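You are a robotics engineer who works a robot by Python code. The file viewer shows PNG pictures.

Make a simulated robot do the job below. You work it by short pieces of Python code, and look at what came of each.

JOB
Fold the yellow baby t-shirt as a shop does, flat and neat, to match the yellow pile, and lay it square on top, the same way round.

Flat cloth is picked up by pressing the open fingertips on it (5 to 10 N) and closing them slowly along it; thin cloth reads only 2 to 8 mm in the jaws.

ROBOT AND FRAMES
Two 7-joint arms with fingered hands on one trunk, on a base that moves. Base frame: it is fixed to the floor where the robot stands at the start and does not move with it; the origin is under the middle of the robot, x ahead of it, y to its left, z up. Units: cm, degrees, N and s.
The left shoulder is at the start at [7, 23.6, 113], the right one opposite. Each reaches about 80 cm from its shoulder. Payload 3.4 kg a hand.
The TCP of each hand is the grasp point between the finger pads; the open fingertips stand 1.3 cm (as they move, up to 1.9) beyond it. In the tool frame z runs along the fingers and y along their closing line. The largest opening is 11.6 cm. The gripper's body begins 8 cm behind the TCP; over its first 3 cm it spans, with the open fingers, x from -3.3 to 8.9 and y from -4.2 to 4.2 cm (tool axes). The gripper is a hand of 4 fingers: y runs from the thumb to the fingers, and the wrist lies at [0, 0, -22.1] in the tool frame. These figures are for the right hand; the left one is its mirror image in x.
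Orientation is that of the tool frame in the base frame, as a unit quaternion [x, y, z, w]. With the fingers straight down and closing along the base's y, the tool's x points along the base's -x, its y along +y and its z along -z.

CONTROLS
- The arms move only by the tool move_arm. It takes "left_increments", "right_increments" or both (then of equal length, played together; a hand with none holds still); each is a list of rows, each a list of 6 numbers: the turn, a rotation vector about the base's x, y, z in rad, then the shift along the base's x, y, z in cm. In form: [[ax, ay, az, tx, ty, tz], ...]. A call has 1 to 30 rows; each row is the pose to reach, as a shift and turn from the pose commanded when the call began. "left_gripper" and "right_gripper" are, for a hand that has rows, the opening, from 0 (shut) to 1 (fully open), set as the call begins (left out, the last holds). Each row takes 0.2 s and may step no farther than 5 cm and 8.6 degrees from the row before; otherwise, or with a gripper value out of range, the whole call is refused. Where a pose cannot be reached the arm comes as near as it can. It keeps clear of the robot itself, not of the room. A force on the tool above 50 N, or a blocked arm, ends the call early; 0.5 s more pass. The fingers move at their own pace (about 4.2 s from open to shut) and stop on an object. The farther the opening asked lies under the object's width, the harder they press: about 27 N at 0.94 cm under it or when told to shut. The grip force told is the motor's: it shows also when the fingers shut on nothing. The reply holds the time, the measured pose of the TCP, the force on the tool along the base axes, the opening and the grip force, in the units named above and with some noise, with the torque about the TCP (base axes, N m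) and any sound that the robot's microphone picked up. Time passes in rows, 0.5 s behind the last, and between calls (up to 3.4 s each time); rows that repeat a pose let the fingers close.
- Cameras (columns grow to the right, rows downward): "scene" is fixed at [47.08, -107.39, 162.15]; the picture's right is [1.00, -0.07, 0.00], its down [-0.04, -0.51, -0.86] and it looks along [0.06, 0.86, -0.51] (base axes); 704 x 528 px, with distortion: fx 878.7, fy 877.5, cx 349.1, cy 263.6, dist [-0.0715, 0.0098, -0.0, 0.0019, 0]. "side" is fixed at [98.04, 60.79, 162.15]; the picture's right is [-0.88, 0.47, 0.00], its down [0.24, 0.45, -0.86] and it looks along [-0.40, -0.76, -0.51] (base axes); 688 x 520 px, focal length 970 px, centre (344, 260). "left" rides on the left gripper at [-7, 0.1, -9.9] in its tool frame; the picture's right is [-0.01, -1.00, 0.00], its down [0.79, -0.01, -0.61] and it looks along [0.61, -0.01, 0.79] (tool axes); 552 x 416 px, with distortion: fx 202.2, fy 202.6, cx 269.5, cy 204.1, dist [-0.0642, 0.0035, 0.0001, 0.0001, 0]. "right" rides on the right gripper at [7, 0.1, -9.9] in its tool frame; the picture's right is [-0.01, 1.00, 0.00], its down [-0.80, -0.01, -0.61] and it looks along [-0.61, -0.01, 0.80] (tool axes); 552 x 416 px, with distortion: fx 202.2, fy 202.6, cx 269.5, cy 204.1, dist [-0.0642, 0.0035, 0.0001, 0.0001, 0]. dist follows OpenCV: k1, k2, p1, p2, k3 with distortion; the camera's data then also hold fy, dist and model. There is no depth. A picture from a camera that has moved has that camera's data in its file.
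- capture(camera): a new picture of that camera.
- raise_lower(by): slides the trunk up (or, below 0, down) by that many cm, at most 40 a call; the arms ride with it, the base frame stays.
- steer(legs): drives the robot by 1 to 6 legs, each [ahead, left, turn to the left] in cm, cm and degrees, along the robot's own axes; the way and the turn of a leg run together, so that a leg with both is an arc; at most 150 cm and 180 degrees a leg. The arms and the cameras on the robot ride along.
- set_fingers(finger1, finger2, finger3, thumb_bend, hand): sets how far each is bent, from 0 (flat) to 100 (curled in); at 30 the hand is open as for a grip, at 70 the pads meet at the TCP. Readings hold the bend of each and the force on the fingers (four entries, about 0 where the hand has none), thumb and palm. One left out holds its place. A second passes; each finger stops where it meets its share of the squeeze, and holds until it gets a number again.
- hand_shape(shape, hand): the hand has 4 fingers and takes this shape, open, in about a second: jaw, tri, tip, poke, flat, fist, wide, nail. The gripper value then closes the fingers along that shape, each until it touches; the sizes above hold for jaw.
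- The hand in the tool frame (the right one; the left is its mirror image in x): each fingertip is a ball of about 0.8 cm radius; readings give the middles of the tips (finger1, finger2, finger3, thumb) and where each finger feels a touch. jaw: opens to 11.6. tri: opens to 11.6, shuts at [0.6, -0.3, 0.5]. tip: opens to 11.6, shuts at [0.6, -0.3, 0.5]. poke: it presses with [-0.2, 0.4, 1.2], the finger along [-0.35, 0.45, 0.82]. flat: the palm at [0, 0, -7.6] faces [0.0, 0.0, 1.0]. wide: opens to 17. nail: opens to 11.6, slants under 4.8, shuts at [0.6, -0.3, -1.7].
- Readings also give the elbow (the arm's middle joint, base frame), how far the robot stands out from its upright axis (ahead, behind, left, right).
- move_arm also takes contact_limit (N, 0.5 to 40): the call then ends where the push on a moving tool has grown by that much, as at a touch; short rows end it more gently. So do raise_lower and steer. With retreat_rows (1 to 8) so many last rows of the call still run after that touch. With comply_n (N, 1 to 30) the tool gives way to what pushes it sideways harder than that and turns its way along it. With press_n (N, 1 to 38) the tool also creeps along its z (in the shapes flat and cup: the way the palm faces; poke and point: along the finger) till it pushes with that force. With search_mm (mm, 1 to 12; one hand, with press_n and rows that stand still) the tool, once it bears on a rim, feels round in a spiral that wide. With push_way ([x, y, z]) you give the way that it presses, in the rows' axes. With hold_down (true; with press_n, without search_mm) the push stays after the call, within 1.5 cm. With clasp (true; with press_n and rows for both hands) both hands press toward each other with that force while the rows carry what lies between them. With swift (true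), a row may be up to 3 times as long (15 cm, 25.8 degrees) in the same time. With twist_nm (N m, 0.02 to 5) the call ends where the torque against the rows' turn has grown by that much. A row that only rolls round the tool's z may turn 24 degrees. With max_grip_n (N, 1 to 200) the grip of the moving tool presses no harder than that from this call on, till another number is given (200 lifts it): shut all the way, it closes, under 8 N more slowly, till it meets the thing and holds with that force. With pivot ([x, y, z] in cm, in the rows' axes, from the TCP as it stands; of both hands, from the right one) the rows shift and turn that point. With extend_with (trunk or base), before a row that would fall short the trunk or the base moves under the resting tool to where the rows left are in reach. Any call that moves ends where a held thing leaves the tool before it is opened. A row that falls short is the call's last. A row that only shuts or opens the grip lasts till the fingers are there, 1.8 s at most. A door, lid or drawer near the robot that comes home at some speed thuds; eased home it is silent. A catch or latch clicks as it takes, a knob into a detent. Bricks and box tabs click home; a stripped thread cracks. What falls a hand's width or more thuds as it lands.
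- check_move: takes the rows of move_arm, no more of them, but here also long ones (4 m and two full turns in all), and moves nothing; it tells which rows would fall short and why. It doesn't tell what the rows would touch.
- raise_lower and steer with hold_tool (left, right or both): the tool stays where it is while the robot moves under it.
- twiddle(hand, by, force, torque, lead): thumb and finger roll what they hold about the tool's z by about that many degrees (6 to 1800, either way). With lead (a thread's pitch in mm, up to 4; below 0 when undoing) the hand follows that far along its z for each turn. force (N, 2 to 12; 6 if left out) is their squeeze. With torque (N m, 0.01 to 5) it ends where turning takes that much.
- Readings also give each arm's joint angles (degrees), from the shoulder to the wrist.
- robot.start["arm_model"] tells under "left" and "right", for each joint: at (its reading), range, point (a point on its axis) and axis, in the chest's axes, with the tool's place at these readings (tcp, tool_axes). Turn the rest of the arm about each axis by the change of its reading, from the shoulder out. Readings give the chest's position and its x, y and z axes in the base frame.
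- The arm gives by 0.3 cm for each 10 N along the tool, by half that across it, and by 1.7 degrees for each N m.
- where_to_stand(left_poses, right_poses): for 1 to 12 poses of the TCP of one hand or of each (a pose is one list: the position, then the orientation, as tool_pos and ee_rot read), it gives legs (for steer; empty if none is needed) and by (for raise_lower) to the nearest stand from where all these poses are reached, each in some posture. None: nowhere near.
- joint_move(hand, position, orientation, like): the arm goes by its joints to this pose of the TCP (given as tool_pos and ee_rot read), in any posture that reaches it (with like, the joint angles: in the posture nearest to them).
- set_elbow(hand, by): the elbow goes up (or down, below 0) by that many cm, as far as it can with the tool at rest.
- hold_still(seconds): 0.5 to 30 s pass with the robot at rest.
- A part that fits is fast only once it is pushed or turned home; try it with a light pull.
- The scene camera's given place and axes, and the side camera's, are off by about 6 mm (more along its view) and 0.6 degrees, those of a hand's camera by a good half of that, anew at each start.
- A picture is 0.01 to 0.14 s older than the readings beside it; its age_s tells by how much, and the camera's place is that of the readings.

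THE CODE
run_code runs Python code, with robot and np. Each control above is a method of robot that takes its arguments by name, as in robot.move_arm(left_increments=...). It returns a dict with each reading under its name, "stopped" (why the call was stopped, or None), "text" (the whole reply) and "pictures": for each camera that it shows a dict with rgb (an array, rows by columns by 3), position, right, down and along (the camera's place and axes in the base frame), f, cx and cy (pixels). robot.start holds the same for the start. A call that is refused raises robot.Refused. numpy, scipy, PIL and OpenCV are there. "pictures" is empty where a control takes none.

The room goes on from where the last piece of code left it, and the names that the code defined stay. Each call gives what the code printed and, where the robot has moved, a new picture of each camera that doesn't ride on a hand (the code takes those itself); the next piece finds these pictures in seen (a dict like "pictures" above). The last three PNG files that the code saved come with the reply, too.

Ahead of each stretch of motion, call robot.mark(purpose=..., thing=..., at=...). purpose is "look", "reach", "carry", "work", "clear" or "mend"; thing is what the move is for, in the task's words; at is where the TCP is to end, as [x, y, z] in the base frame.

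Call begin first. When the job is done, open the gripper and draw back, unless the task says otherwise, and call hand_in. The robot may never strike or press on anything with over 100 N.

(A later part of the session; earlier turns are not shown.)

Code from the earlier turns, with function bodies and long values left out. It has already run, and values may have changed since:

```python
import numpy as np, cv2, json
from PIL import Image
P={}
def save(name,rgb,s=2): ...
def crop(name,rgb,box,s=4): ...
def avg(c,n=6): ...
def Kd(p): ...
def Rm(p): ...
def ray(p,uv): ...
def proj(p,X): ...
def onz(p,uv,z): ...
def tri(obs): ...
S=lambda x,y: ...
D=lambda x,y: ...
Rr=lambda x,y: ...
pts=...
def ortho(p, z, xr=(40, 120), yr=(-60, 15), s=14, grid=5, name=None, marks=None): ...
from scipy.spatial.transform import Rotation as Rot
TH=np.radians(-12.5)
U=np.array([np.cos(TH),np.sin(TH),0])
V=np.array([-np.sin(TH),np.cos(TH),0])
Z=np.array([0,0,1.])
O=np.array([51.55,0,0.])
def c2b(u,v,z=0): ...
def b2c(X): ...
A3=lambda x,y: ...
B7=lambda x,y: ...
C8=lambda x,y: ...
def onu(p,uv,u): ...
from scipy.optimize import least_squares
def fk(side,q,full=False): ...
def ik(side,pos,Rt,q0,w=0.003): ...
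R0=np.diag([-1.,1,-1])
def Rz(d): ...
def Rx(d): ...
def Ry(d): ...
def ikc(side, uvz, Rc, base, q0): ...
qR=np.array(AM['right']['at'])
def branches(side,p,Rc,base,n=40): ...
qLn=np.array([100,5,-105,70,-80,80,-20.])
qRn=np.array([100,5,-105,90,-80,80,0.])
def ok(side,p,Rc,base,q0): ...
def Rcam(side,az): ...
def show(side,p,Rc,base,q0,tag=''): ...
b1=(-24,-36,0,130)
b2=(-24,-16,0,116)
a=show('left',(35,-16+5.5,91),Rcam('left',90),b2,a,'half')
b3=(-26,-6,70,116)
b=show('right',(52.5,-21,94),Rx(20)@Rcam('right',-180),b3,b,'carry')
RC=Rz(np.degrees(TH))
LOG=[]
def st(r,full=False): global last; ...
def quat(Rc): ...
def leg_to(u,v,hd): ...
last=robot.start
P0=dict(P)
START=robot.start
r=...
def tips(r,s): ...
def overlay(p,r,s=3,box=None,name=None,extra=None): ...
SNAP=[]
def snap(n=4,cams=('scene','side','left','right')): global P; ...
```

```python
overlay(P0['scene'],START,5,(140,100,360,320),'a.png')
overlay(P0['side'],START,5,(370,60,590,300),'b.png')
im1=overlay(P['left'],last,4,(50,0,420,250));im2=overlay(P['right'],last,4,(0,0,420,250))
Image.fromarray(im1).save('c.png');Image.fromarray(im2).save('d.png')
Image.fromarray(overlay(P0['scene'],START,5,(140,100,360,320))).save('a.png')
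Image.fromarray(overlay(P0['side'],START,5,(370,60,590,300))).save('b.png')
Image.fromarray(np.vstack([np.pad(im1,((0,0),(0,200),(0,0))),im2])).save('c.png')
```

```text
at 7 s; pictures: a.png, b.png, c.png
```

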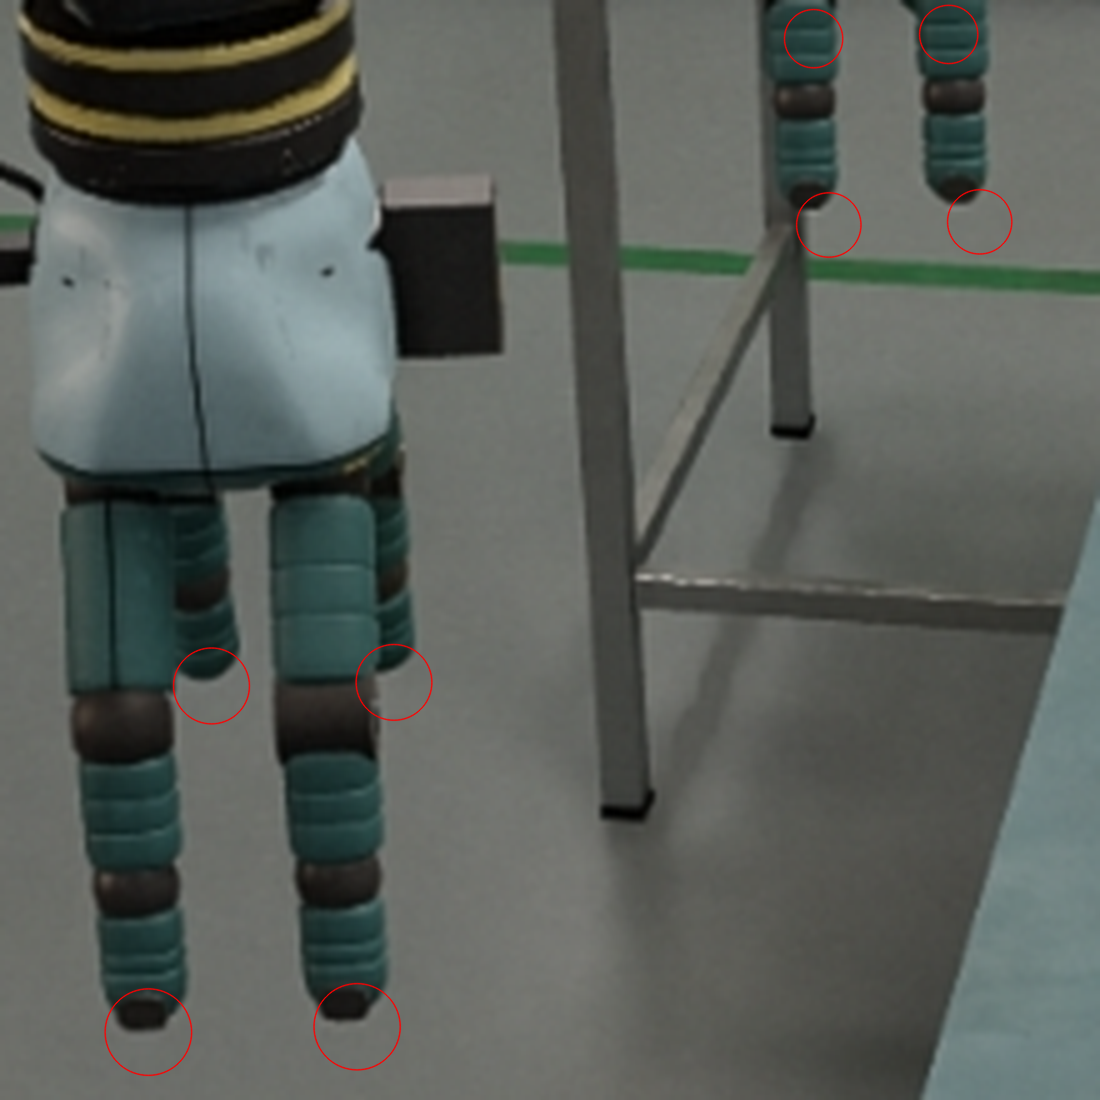

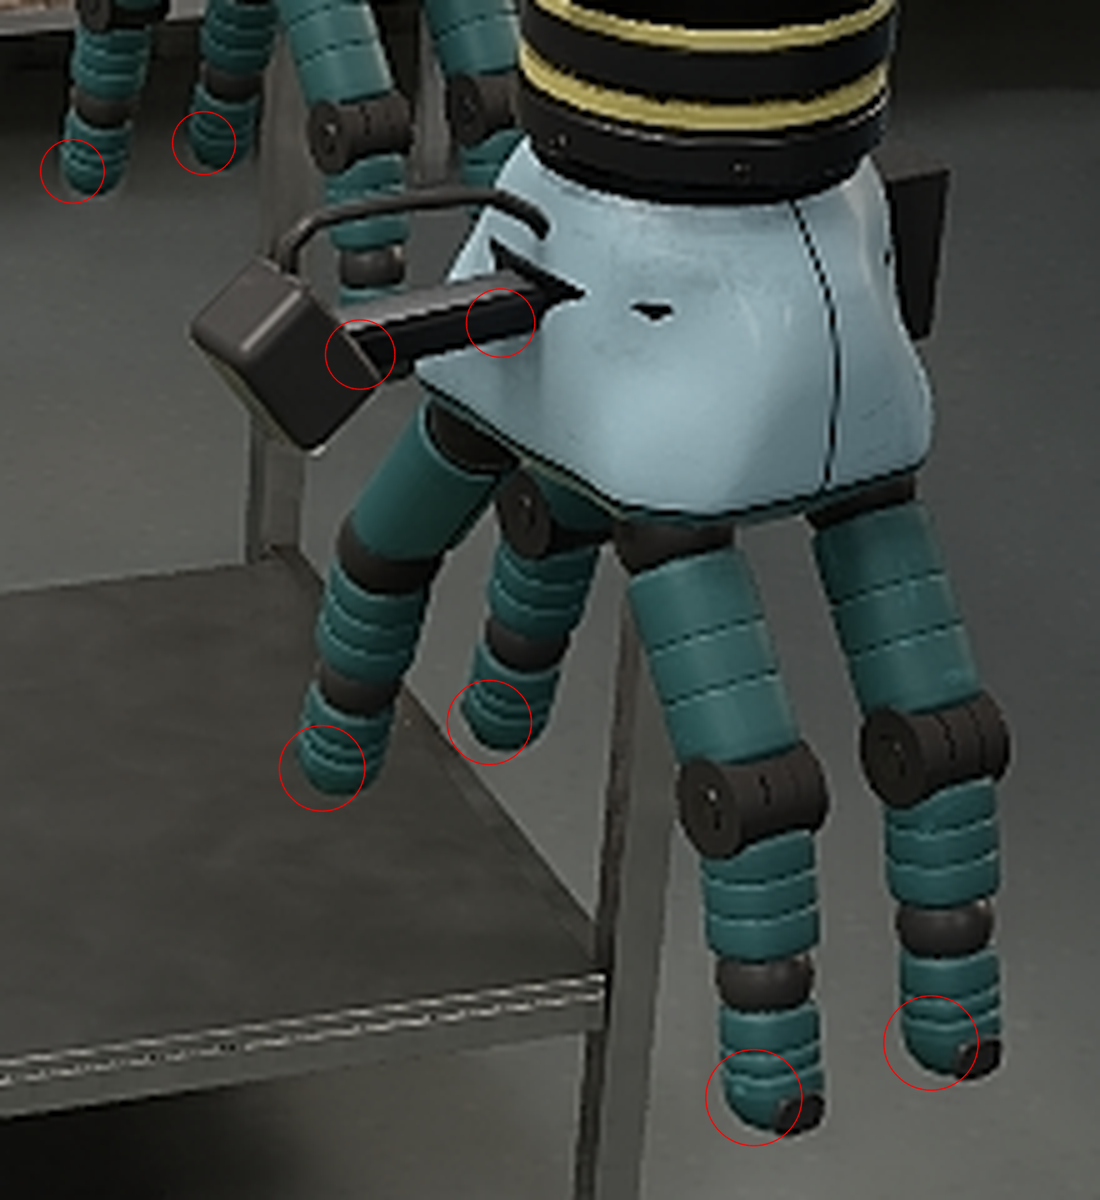

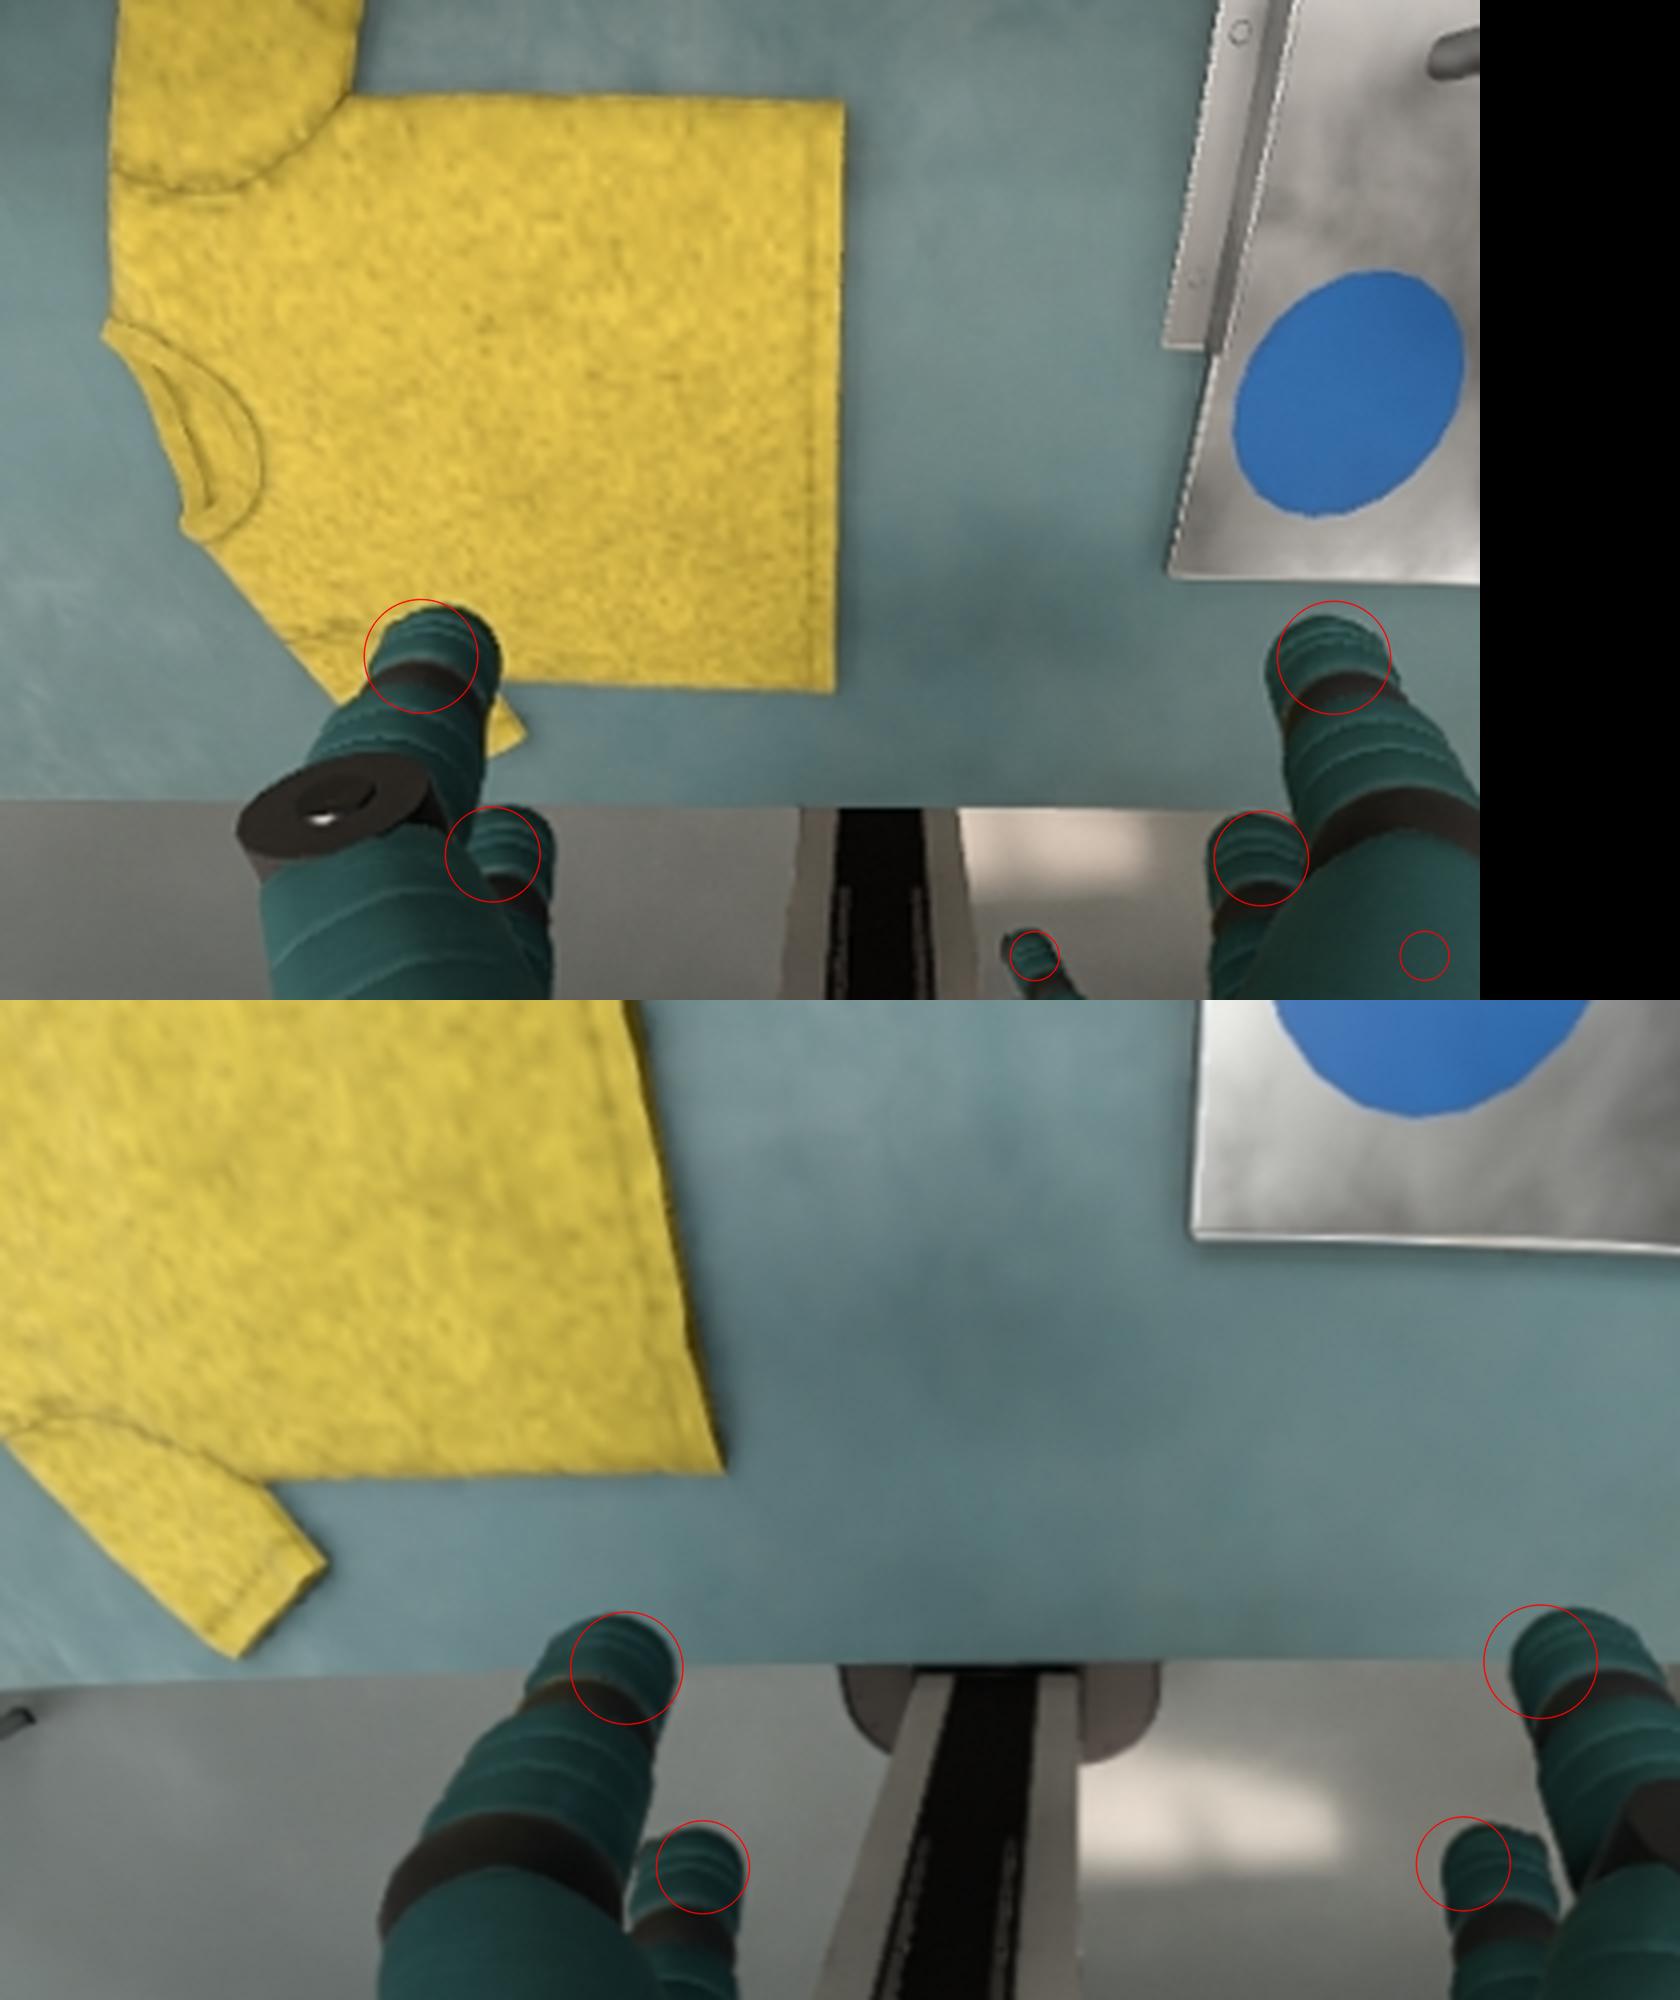

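```python
P1=dict(P);R1=last
CAL={c:np.zeros(6) for c in P}
def cor(p,c,x=None):
    x=CAL[c] if x is None else x
    R=Rm(p); q=dict(p); q['position']=np.array(p['position'])+R.T@x[:3]
    R2=Rot.from_rotvec(np.radians(x[3:])).as_matrix()@R
    q['right'],q['down'],q['along']=R2; return q
def px(box,s,x,y): return (box[0]+x/s-.5,box[1]+y/s-.5)
TIPOBS=[]
def addtips(p,c,r,box,s,pairs):
    T=np.vstack([tips(r,'left'),tips(r,'right')]); uv=proj(p,T)
    for a,b in pairs:
        i=np.argmin(np.linalg.norm(uv-np.array(px(box,s,*a)),axis=1)); TIPOBS.append((p,c,T[i],px(box,s,*b)))
addtips(P0['scene'],'scene',START,(140,100),5,[((148,1032),(143,985)),((357,1026),(344,975)),((211,686),(202,641)),((394,682),(378,634)),((829,225),(806,176)),((980,222),(955,171))])
addtips(P0['side'],'side',START,(370,60),5,[((72,171),(93,163)),((204,143),(220,138)),((322,768),(340,753)),((489,722),(508,707)),((754,1097),(772,1082)),((931,1043),(950,1027))])
addtips(P1['scene'],'scene',R1,(270,270),4,[((138,848),(138,800)),((328,870),(324,820)),((247,445),(243,397)),((413,460),(406,411)),((914,260),(906,211)),((1094,277),(1084,226))])
addtips(P1['side'],'side',R1,(110,60),5,[((196,378),(210,368)),((367,360),(382,353)),((667,227),(690,224)),((804,215),(823,210)),((759,420),(781,413)),((908,405),(925,399))])
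addtips(P1['left'],'left',R1,(50,0),4,[((421,656),(440,665)),((492,854),(508,853)),((1334,657),(1328,675)),((1261,858),(1257,862))])
addtips(P1['right'],'right',R1,(0,0),4,[((626,668),(615,674)),((702,866),(697,872)),((1540,661),(1575,668)),((1463,863),(1492,871))])
PT={k:[(P0[c],c,uv) for c,uv in v.items()] for k,v in pts.items() if k!='neck'}
Lp=lambda x,y:(P1['left'],'left',px((50,0),4,x,y)); Rp=lambda x,y:(P1['right'],'right',px((0,0),4,x,y))
PT['hemF']+=[Lp(846,101)];PT['hemN']+=[Lp(835,692),Rp(727,472)];PT['pitF']+=[Lp(350,95)];PT['pitN']+=[Rp(265,481)]
PT['slvNbot']+=[Lp(527,737),Rp(328,563)];PT['slvNtop']+=[Rp(237,659)]
PT['colF']=[Lp(102,335),(P0['scene'],'scene',S(748,168)),(P0['right'],'right',Rr(1102,718))]
PT['colN']=[Lp(180,523),(P0['scene'],'scene',S(520,146))]
PT['plate']=[Lp(1170,575),Rp(1193,238),(P0['side'],'side',D(460,524))]
PT['brk']=[Lp(1163,346),(P0['side'],'side',D(317,569))]
PT['pilecol']=[(P0['scene'],'scene',C8(540,255)),(P0['right'],'right',Rr(832,1012))]
def BA():
    cs=list(CAL);ks=list(PT)
    x0=np.r_[np.concatenate([CAL[c] for c in cs]),np.concatenate([tri([(p,uv) for p,c,uv in PT[k]])[0] for k in ks])]
    def f(x):
        cal={c:x[6*i:6*i+6] for i,c in enumerate(cs)};o=[]
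        for c in cs: o+=list(cal[c]/(0.6 if c in('scene','side') else 0.35))
        for p,c,X,uv in TIPOBS: o+=list((proj(cor(p,c,cal[c]),X)[0]-uv)/(1.0 if c in('scene','side') else 2.0))
        for j,k in enumerate(ks):
            for p,c,uv in PT[k]: o+=list((proj(cor(p,c,cal[c]),x[24+3*j:27+3*j])[0]-uv)/(1.2 if c in('scene','side') else 0.7))
        return np.array(o)
    s=least_squares(f,x0,loss='soft_l1')
    for i,c in enumerate(cs): CAL[c]=s.x[6*i:6*i+6]; print(c,CAL[c])
    print('rms',np.sqrt(np.mean(s.fun**2)))
    out={k:b2c(s.x[24+3*j:27+3*j]) for j,k in enumerate(ks)}
    for k in ks: print(k,out[k])
    return out
G=BA()
for c,p,uvs in [('scene',P0,[D(700,445),D(620,740),D(530,1050)]),('side',P0,[D(610,375),D(745,640),D(945,1035)]),('left',P1,[px((50,0),4,10,800),px((50,0),4,1200,810)]),('right',P1,[px((0,0),4,10,690),px((0,0),4,1400,660)])]:
    print(c,[b2c(onz(cor(p[c],c),uv,G['brk'][2]-.1)) for uv in uvs])
```

```text
scene [-0.25  0.24 -0.22  0.54 -0.33 -0.44]
side [ 0.19  0.39  0.16 -0.1   0.33 -0.05]
left [-0.1  -0.1  -0.41  0.18 -0.09  0.17]
right [-0.18 -0.15  0.59  0.09 -0.02  0.23]
rms 0.5118323250452639
hemN [  8.84 -34.75  88.16]
hemF [ 35.78 -35.93  88.65]
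slvNtop [ 1.7  -8.18 88.31]
slvNbot [  5.9  -15.81  88.4 ]
pitN [  9.55 -14.47  88.1 ]
slvFtop [ 45.17 -10.09  88.26]
slvFbot [ 40.39 -17.3   88.52]
pitF [ 36.79 -15.65  88.11]
colF [28.55  0.29 87.84]
colN [19.29  0.4  88.07]
plate [ 16.27 -52.7   88.54]
brk [ 27.   -50.32  87.92]
pilecol [49.07 -4.9  91.02]
scene [array([ 0.15, 29.33, 87.82]), array([  0.37, -13.08,  87.82]), array([  0.18, -40.91,  87.82])]
side [array([ -0.3 , -74.86,  87.82]), array([  0.13, -33.68,  87.82]), array([ 0.58,  3.45, 87.82])]
left [array([ 0.74, 24.04, 87.82]), array([  0.16, -58.38,  87.82])]
right [array([ 0.33,  8.01, 87.82]), array([  0.08, -63.39,  87.82])]
at 7 s; pictures: none, as the robot has not moved
```

```python
from scipy.spatial.transform import Slerp
from scipy.interpolate import CubicSpline, PchipInterpolator
ZT=87.8
def cur(s,r=None):
    r=r or last
    return b2c(r[s+'_tool_pos']),RC.T@Rot.from_quat(r[s+'_ee_rot']).as_matrix()
def rows_from(s,poses):
    p0,Rr0=cur(s); out=[]
    for p,R in poses:
        out.append([float(x) for x in np.r_[RC@Rot.from_matrix(R@Rr0.T).as_rotvec(),RC@(np.array(p,float)-p0)]])
    return out
def ease(t,a=0.25):
    # trapezoid speed profile
    v=1/(1-a); t=np.asarray(t,float)
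    return np.where(t<a,v*t*t/(2*a),np.where(t>1-a,1-v*(1-t)**2/(2*a),v*(t-a/2)))
def spline(s,wps,n,ts=None,a=0.25,kind='pchip'):
    p0,Rr0=cur(s); Ps=np.array([p0]+[w[0] for w in wps],float); Rs=[Rr0]+[w[1] for w in wps]
    if ts is None:
        d=np.r_[0,np.cumsum(np.linalg.norm(np.diff(Ps,axis=0),axis=1)+1e-3)]; ts=d/d[-1]
    f=(PchipInterpolator if kind=='pchip' else CubicSpline)(ts,Ps); sl=Slerp(ts,Rot.from_matrix(np.array(Rs)))
    tt=np.clip(ease(np.arange(1,n+1)/n,a),0,1)
    return [(f(t),sl(t).as_matrix()) for t in tt]
def go(L=None,R=None,lg=None,rg=None,check=False,full=False,**kw):
    a={}
    if L is not None: a['left_increments']=rows_from('left',L)
    if R is not None: a['right_increments']=rows_from('right',R)
    if check:
        r=robot.check_move(**a); print(r['text'] if isinstance(r,dict) and 'text' in r else r); return r
    if lg is not None: a['left_gripper']=lg
    if rg is not None: a['right_gripper']=rg
    r=robot.move_arm(**a,**kw); st(r,full)
    ex=[l for l in r['text'].split('\n') if not l.startswith(('left_','right_','clock','trunk travel','robot x','stands out','chest '))]
    if ex: print('  >>',ex)
    return r
RL=Rcam('left',-2.5);RR=Rcam('right',-2.5)
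L=spline('left',[((31.5,-33.8,101),RL),((32.8,-33.55,92),RL)],13,ts=[0,.68,1])
R=spline('right',[((11.5,-34.5,99),RR),((11.8,-32.65,92),RR)],13,ts=[0,.68,1])
go(L,R,check=True);
```

```text
every row is in reach
left fingertips at the last pose, as now bent (base frame): [[79.7, -33.7, 91.5], [76.0, -32.7, 91.5], [72.6, -45.5, 91.6], [76.2, -46.4, 91.6]]
right fingertips at the last pose, as now bent (base frame): [[56.1, -41.2, 91.5], [52.4, -40.2, 91.5], [55.8, -27.5, 91.5], [59.5, -28.5, 91.5]]
at 7 s; pictures: scene, side
```

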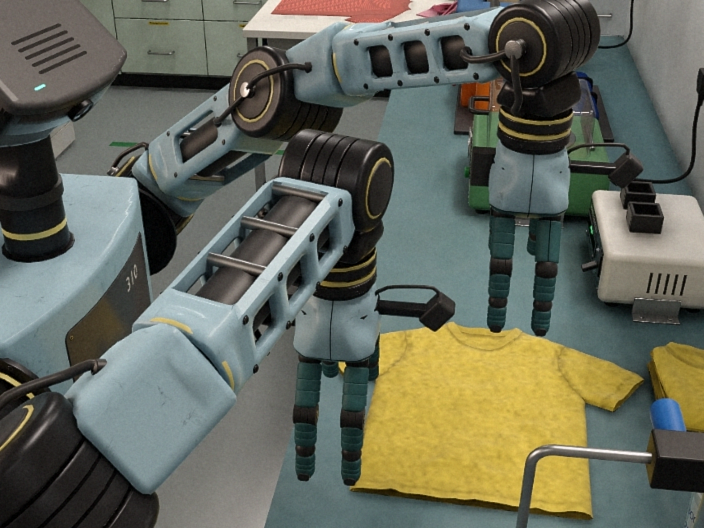

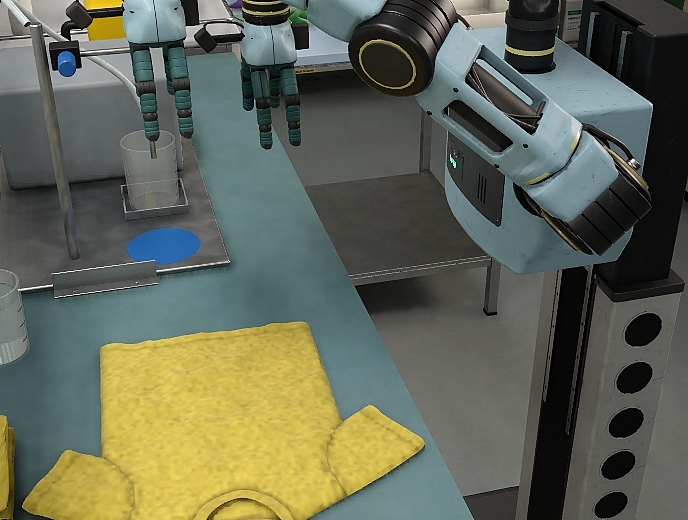

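```python
robot.mark(purpose='reach',thing='hem corners of the yellow baby t-shirt',at=c2b(32.8,-33.55,89.7).tolist())
go(L,R,lg=0.35,rg=0.35,full=True)
def look(n=4):
    global PC
    snap(n); PC={c:cor(P[c],c) for c in P}
def hands(name='c.png',s=3,box=(90,0,450,260),extra=None,circ=True):
    ims=[overlay(PC[c],last,s,box,extra=extra) if circ else np.array(Image.fromarray(PC[c]['rgb'].astype(np.uint8)).crop(box).resize((int((box[2]-box[0])*s),int((box[3]-box[1])*s)),Image.LANCZOS)) for c in ('left','right')]
    Image.fromarray(np.hstack(ims)).save(name)
look(); hands(s=2.6)
```

```text
t 10.6 stopped None
  left uvz [ 32.56 -33.31  92.08] zdir [ 0. -0. -1.] F [0.66 0.25 0.  ] w 4.0 grip 0.0 q [ 106.    1. -123.   48.  -56.   78.  -53.] elb [  7. -16. 119.]
     tips [[-1.96, 2.8, 0.55], [1.87, 2.75, 0.51], [1.98, -2.76, 0.49], [-1.89, -2.87, 0.51]] ff [0.0, 0.0, 0.0, 0.1, 0.0, 0.0] bend [56.0, 56.0, 56.0, 56.0]
  right uvz [ 11.73 -32.54  92.05] zdir [ 0.  0. -1.] F [ 0.28 -0.35  0.3 ] w 4.01 grip 0.0 q [ 112.    6. -108.   98.  -69.   72.   -3.] elb [  6. -61. 123.]
     tips [[1.84, 2.83, 0.45], [-1.86, 2.77, 0.51], [-1.8, -2.75, 0.42], [1.89, -2.9, 0.61]] ff [0.0, 0.0, 0.1, 0.0, 0.0, 0.0] bend [56.0, 56.0, 56.0, 56.0]
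  base [-26.45 -37.58] -0.5 chest z 112.95
  >> ["left joints allow a turn about the tool's z of: [120.0, -230.0]", "right joints allow a turn about the tool's z of: [200.0, -170.0]"]
at 11 s; pictures: scene, side, c.png
```

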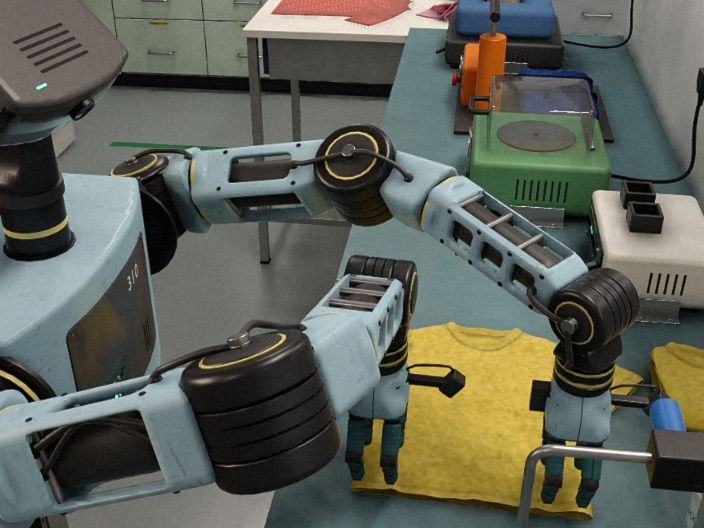

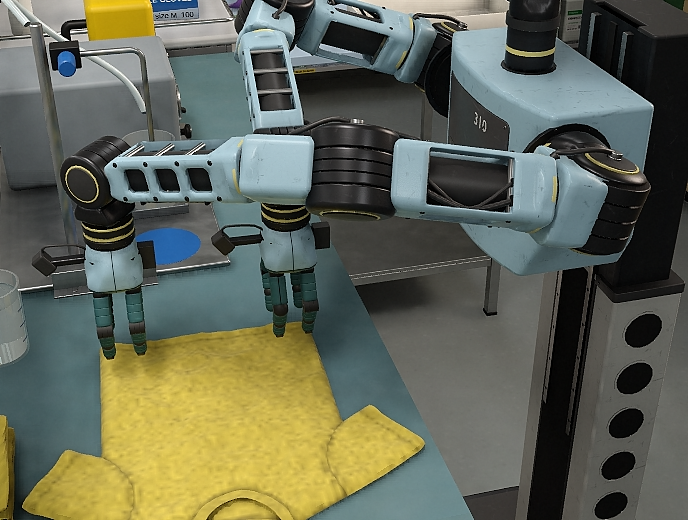

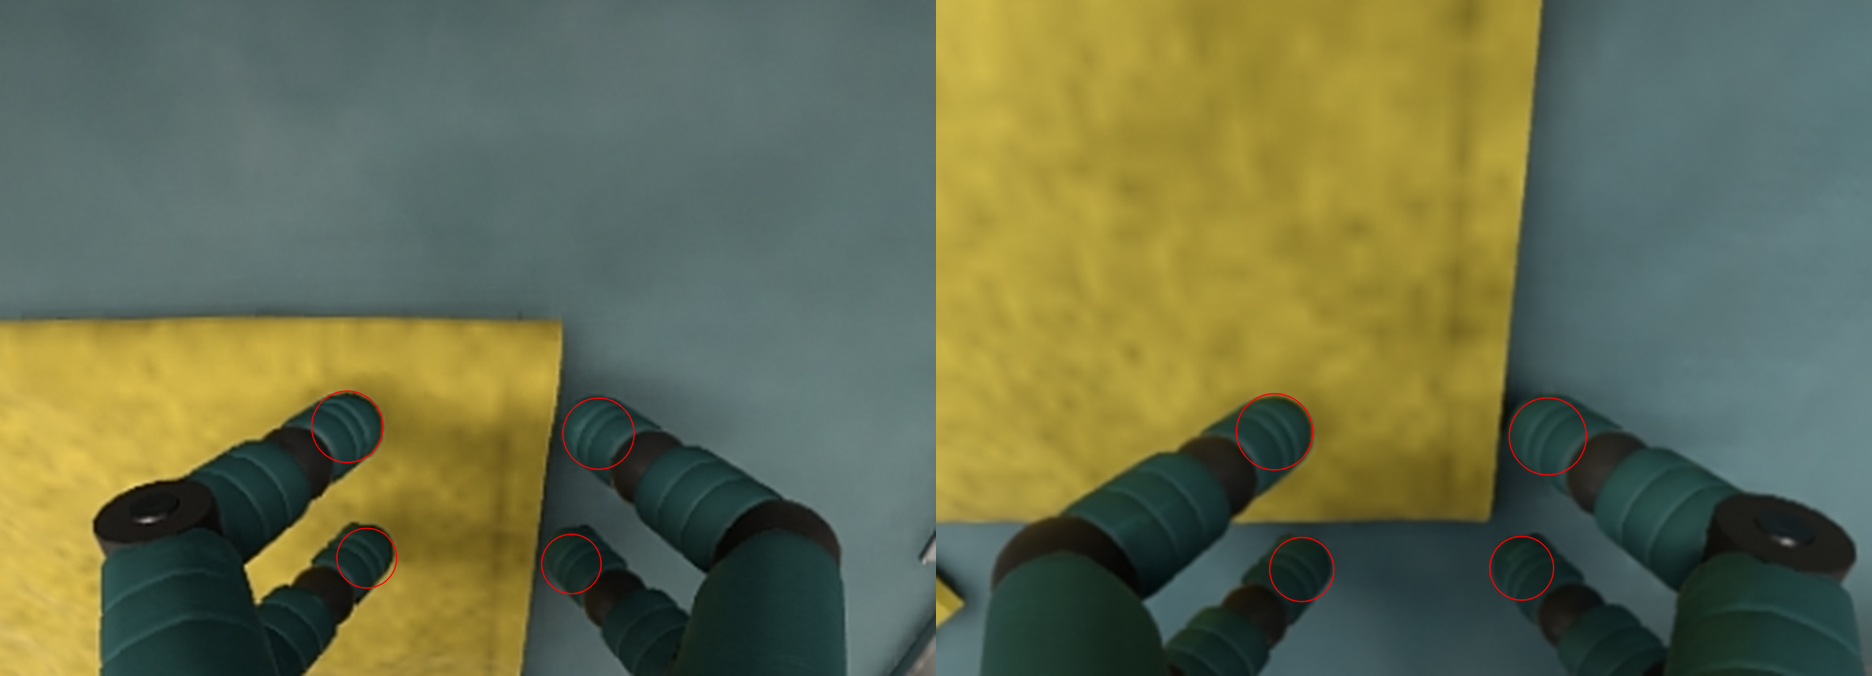

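```python
def orthc(p,z,ur,vr,s=20,grid=5,name=None,r=None,pts=None):
    # as the robot sees it: up = +u, left = +v
    us=np.arange(ur[1],ur[0],-1/s); vs=np.arange(vr[1],vr[0],-1/s)
    Vv,Uu=np.meshgrid(vs,us); W=O+Uu[...,None]*U+Vv[...,None]*V+z*Z
    uv=proj(p,W).reshape(Uu.shape+(2,)).astype(np.float32)
    im=np.ascontiguousarray(cv2.remap(np.asarray(p['rgb']).astype(np.uint8),uv[...,0],uv[...,1],cv2.INTER_CUBIC))
    f=lambda u,v:(int(round((vr[1]-v)*s)),int(round((ur[1]-u)*s)))
    ov=im.copy()
    for u in range(int(np.ceil(ur[0]/grid)*grid),int(ur[1])+1,grid): cv2.line(ov,f(u,vr[0]),f(u,vr[1]),(255,255,255),1)
    for v in range(int(np.ceil(vr[0]/grid)*grid),int(vr[1])+1,grid): cv2.line(ov,f(ur[0],v),f(ur[1],v),(255,255,255),1)
    im=cv2.addWeighted(im,0.72,ov,0.28,0)
    for u in range(int(np.ceil(ur[0]/grid)*grid),int(ur[1])+1,grid): cv2.putText(im,str(u),(2,f(u,0)[1]-2),0,0.45,(255,0,0),1)
    for v in range(int(np.ceil(vr[0]/grid)*grid),int(vr[1])+1,grid): cv2.putText(im,str(v),(f(0,v)[0]+2,12),0,0.45,(255,0,0),1)
    if r is not None:
        for sd in ('left','right'):
            for X in b2c(tips(r,sd)): cv2.circle(im,f(X[0],X[1]),int(.8*s),(255,0,0),1,cv2.LINE_AA)
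    if pts is not None:
        for X in pts: cv2.circle(im,f(X[0],X[1]),3,(255,0,255),-1)
    if name: Image.fromarray(im).save(name)
    return im
Image.fromarray(np.hstack([orthc(PC['left'],88.3,(26,40),(-40,-26),50,2,r=last),orthc(PC['right'],88.3,(5,19),(-40,-26),50,2,r=last)])).save('a.png')
```

```text
at 11 s; pictures: a.png
```

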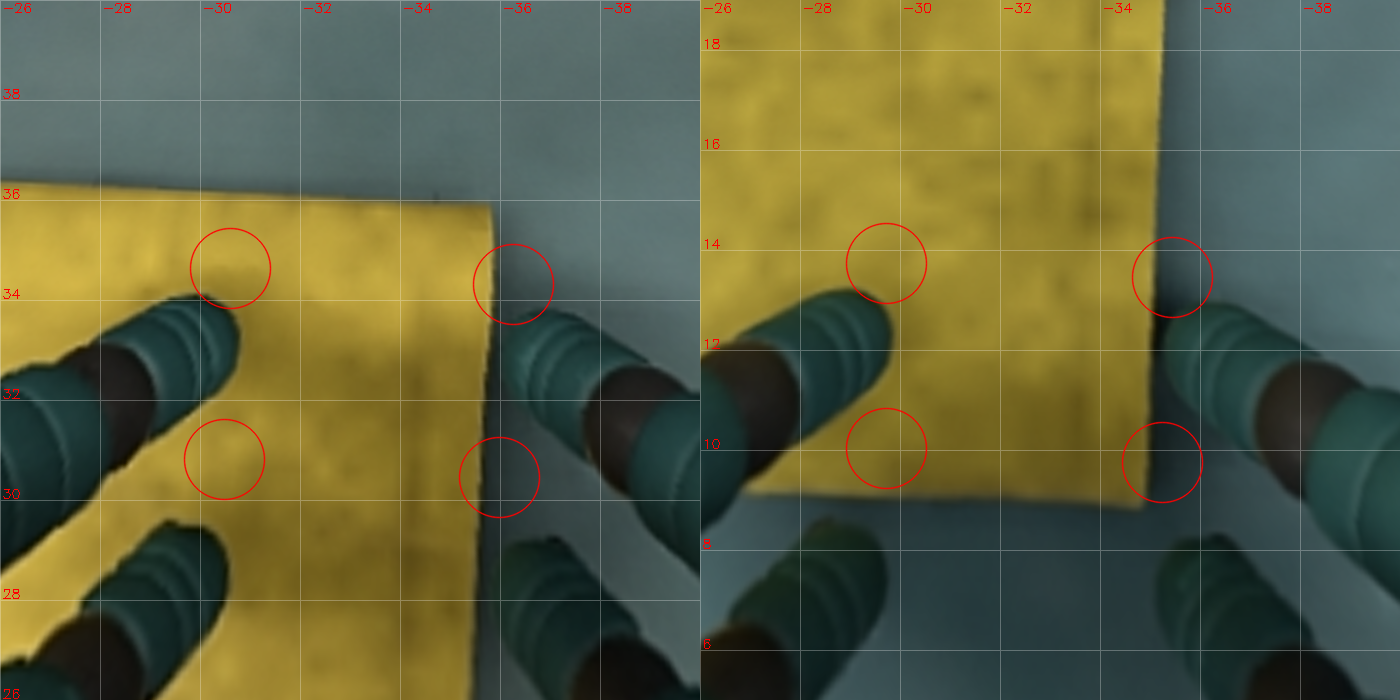

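```python
def rel(s,ds):
    p,R=cur(s); return [(p+np.array(d,float),R) for d in ds]
ds=[(0.1,-.1,-.5),(0.15,-.15,-1.0),(0.15,-.15,-1.3)]+[(0.15,-.15,-1.3)]*5
ds2=[(0.1,-.1,-.5),(0.15,-.15,-1.0),(0.15,-.15,-1.3)]+[(0.15,-.15,-1.3)]*5
go(rel('left',ds),rel('right',ds2),press_n=8,full=True)
look(); hands(s=2.6)
```

```text
t 12.4 stopped None
  left uvz [ 32.68 -33.47  89.39] zdir [ 0.  0. -1.] F [0.87 0.7  8.3 ] w 4.03 grip 0.0 q [ 103.   -0. -124.   46.  -57.   76.  -53.] elb [  8. -17. 117.]
     tips [[-1.96, 2.8, 0.55], [1.94, 2.8, 0.43], [1.98, -2.76, 0.49], [-1.89, -2.87, 0.51]] ff [0.0, 0.0, 0.0, 0.0, 0.0, 0.1] bend [56.0, 56.0, 56.0, 56.0]
  right uvz [ 11.88 -32.72  89.41] zdir [ 0.01  0.   -1.  ] F [1.39 1.13 7.4 ] w 4.07 grip 0.1 q [ 110.    5. -111.   98.  -72.   69.   -2.] elb [  6. -61. 121.]
     tips [[1.84, 2.83, 0.45], [-1.86, 2.77, 0.51], [-1.8, -2.75, 0.42], [1.89, -2.9, 0.61]] ff [0.0, 0.0, 0.1, 0.0, 0.0, 0.0] bend [56.0, 56.0, 56.0, 56.0]
  base [-26.45 -37.58] -0.5 chest z 112.98
  >> ["left joints allow a turn about the tool's z of: [120.0, -230.0]", "right joints allow a turn about the tool's z of: [190.0, -170.0]"]
at 12 s; pictures: scene, side, c.png
```

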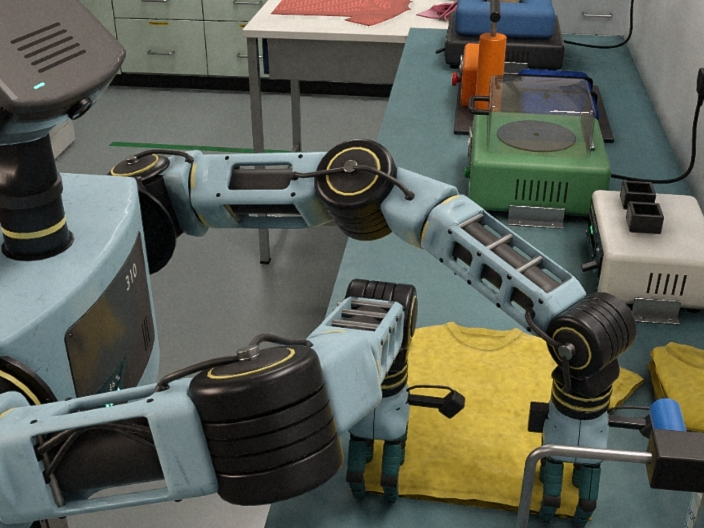

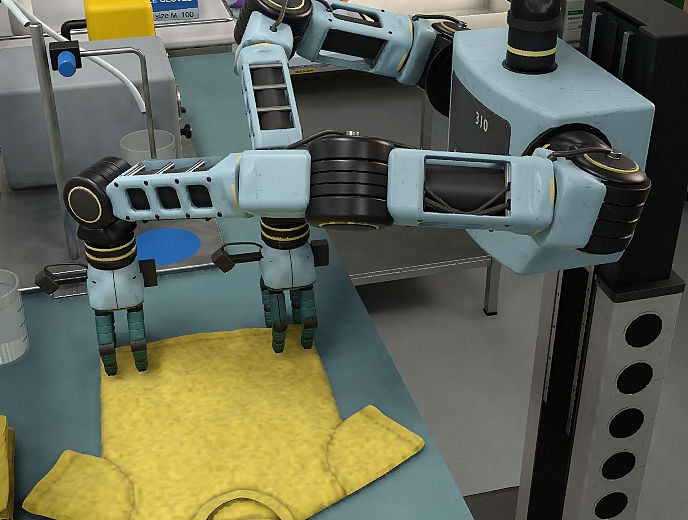

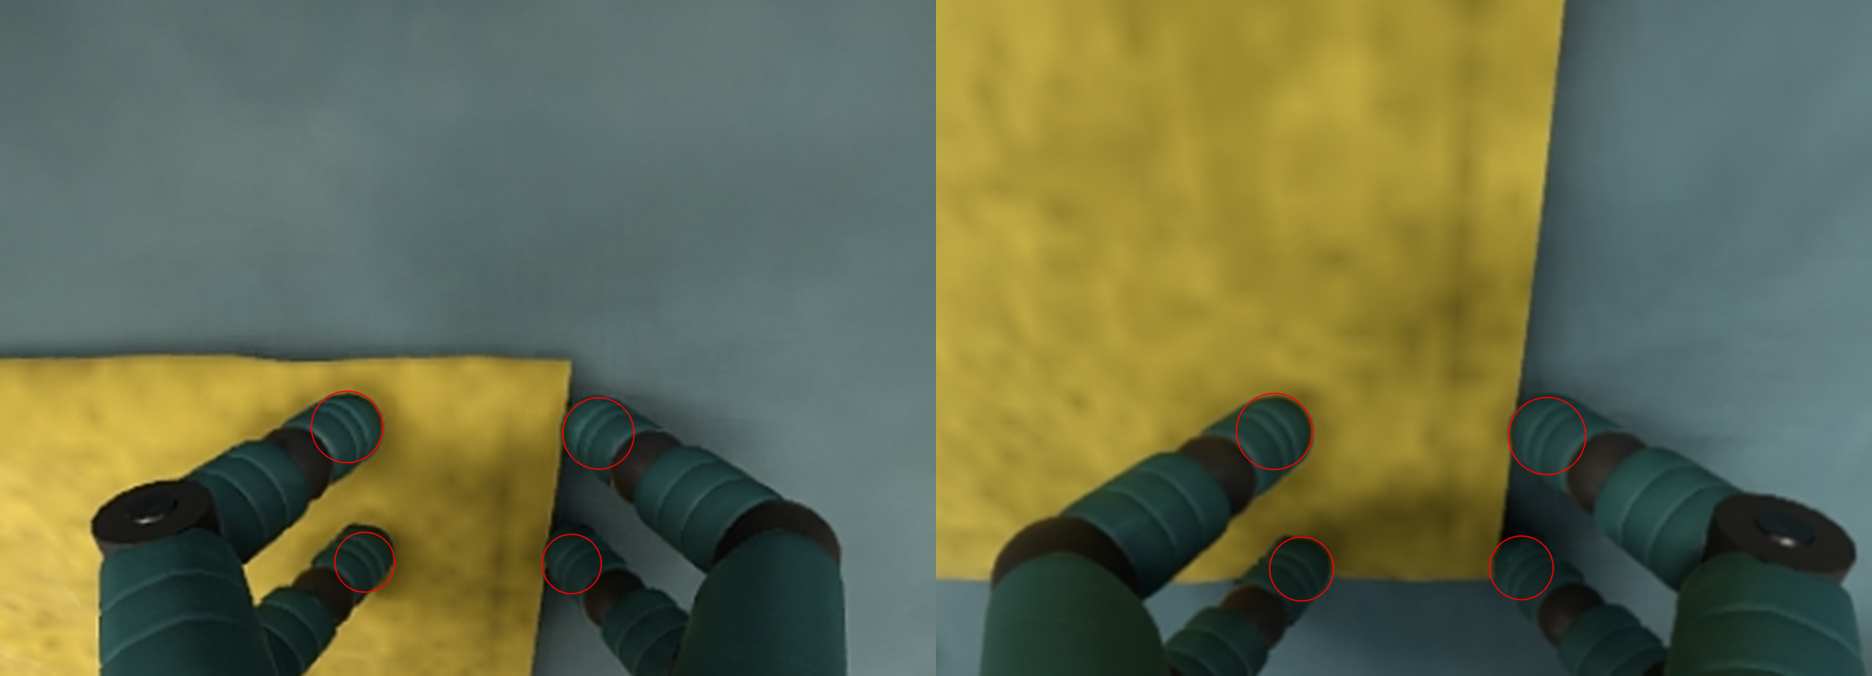

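```python
z0=[(0,0,0)]*10
go(rel('left',z0),rel('right',z0),lg=0,rg=0,press_n=8,full=True)
look(); hands(s=2.6,circ=False)
```

```text
t 16.7 stopped None
  left uvz [ 32.65 -33.39  89.48] zdir [ 0.  0. -1.] F [-0.08  0.8   8.6 ] w 0.0 grip 27.3 q [ 103.    0. -124.   46.  -57.   76.  -53.] elb [  8. -17. 117.]
     tips [[-1.92, 1.22, 0.48], [1.92, 1.09, 0.51], [1.95, -0.6, 0.65], [-1.89, -0.36, 0.5]] ff [0.0, 0.0, 0.0, 0.0, 0.0, 0.0] bend [67.0, 68.0, 71.0, 70.0]
  right uvz [ 11.87 -32.69  89.51] zdir [ 0.01  0.   -1.  ] F [0.84 1.31 7.9 ] w 0.0 grip 27.2 q [ 110.    5. -111.   98.  -72.   70.   -2.] elb [  6. -61. 121.]
     tips [[1.93, 0.57, 0.55], [-1.87, 0.71, 0.57], [-1.86, -1.01, 0.52], [1.93, -0.86, 0.44]] ff [0.0, 0.0, 0.1, 0.0, 0.0, 0.0] bend [70.0, 70.0, 68.0, 70.0]
  base [-26.45 -37.58] -0.5 chest z 112.96
  >> ["left joints allow a turn about the tool's z of: [120.0, -230.0]", "right joints allow a turn about the tool's z of: [190.0, -170.0]"]
at 17 s; pictures: scene, side, c.png
```

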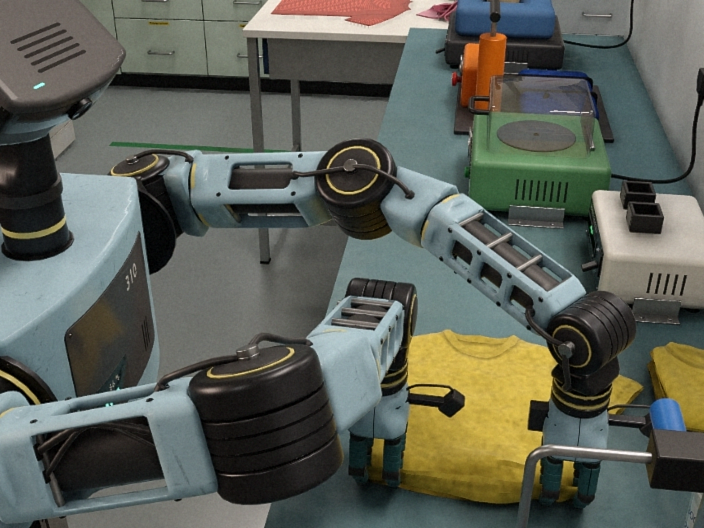

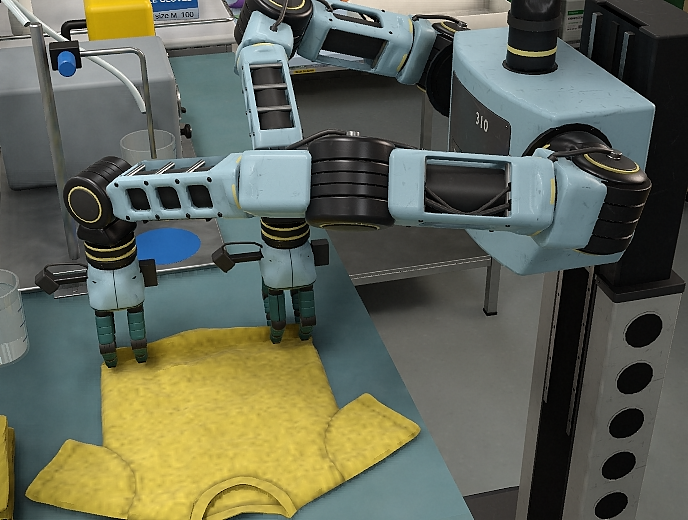

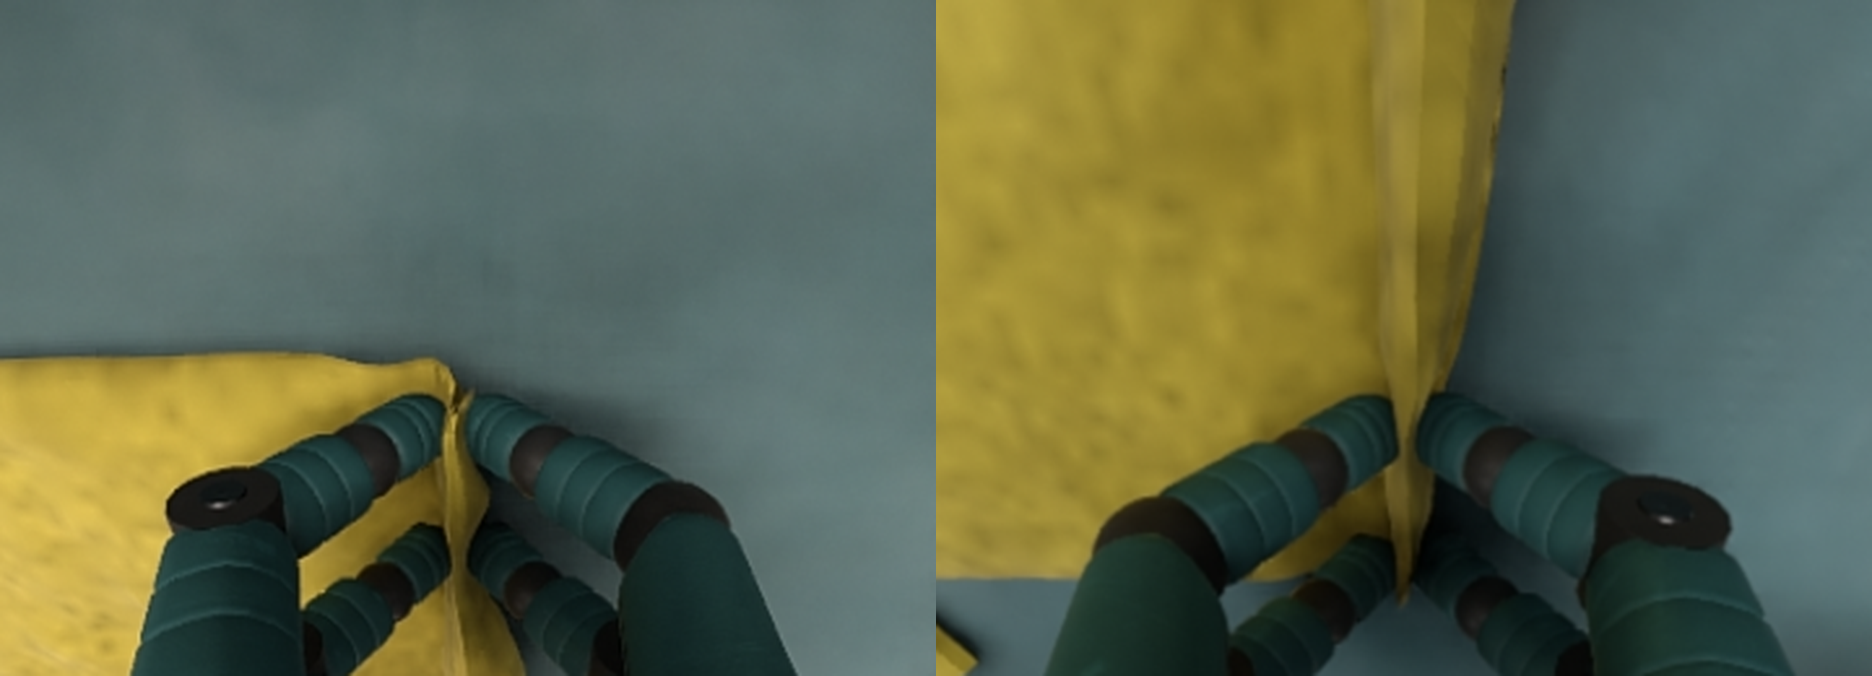

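```python
robot.mark(purpose='work',thing='turn the yellow baby t-shirt face down',at=c2b(32.6,-33.4,106).tolist())
st(robot.raise_lower(by=16.5),True)
look(); hands(s=1.7,box=(0,0,552,416),circ=False)
```

```text
t 19.4 stopped None
  left uvz [ 32.71 -33.55 105.49] zdir [ 0. -0. -1.] F [ 0.15  0.24 -1.1 ] w 0.0 grip 27.1 q [ 103.    0. -124.   47.  -57.   76.  -53.] elb [  8. -16. 134.]
     tips [[-1.92, 1.22, 0.48], [1.92, 1.09, 0.51], [1.95, -0.6, 0.65], [-1.89, -0.36, 0.5]] ff [0.1, 0.0, 0.0, 0.1, 0.0, 0.1] bend [67.0, 68.0, 71.0, 70.0]
  right uvz [ 11.97 -32.75 105.68] zdir [ 0.  0. -1.] F [ 0.77 -0.24  0.1 ] w 0.0 grip 27.4 q [ 110.    5. -111.   98.  -72.   70.   -2.] elb [  6. -61. 138.]
     tips [[1.93, 0.57, 0.55], [-1.87, 0.71, 0.57], [-1.86, -1.01, 0.52], [1.93, -0.86, 0.44]] ff [0.0, 0.0, 0.1, 0.0, 0.0, 0.1] bend [70.0, 70.0, 68.0, 70.0]
  base [-26.45 -37.58] -0.5 chest z 129.37
at 20 s; pictures: scene, side, c.png
```

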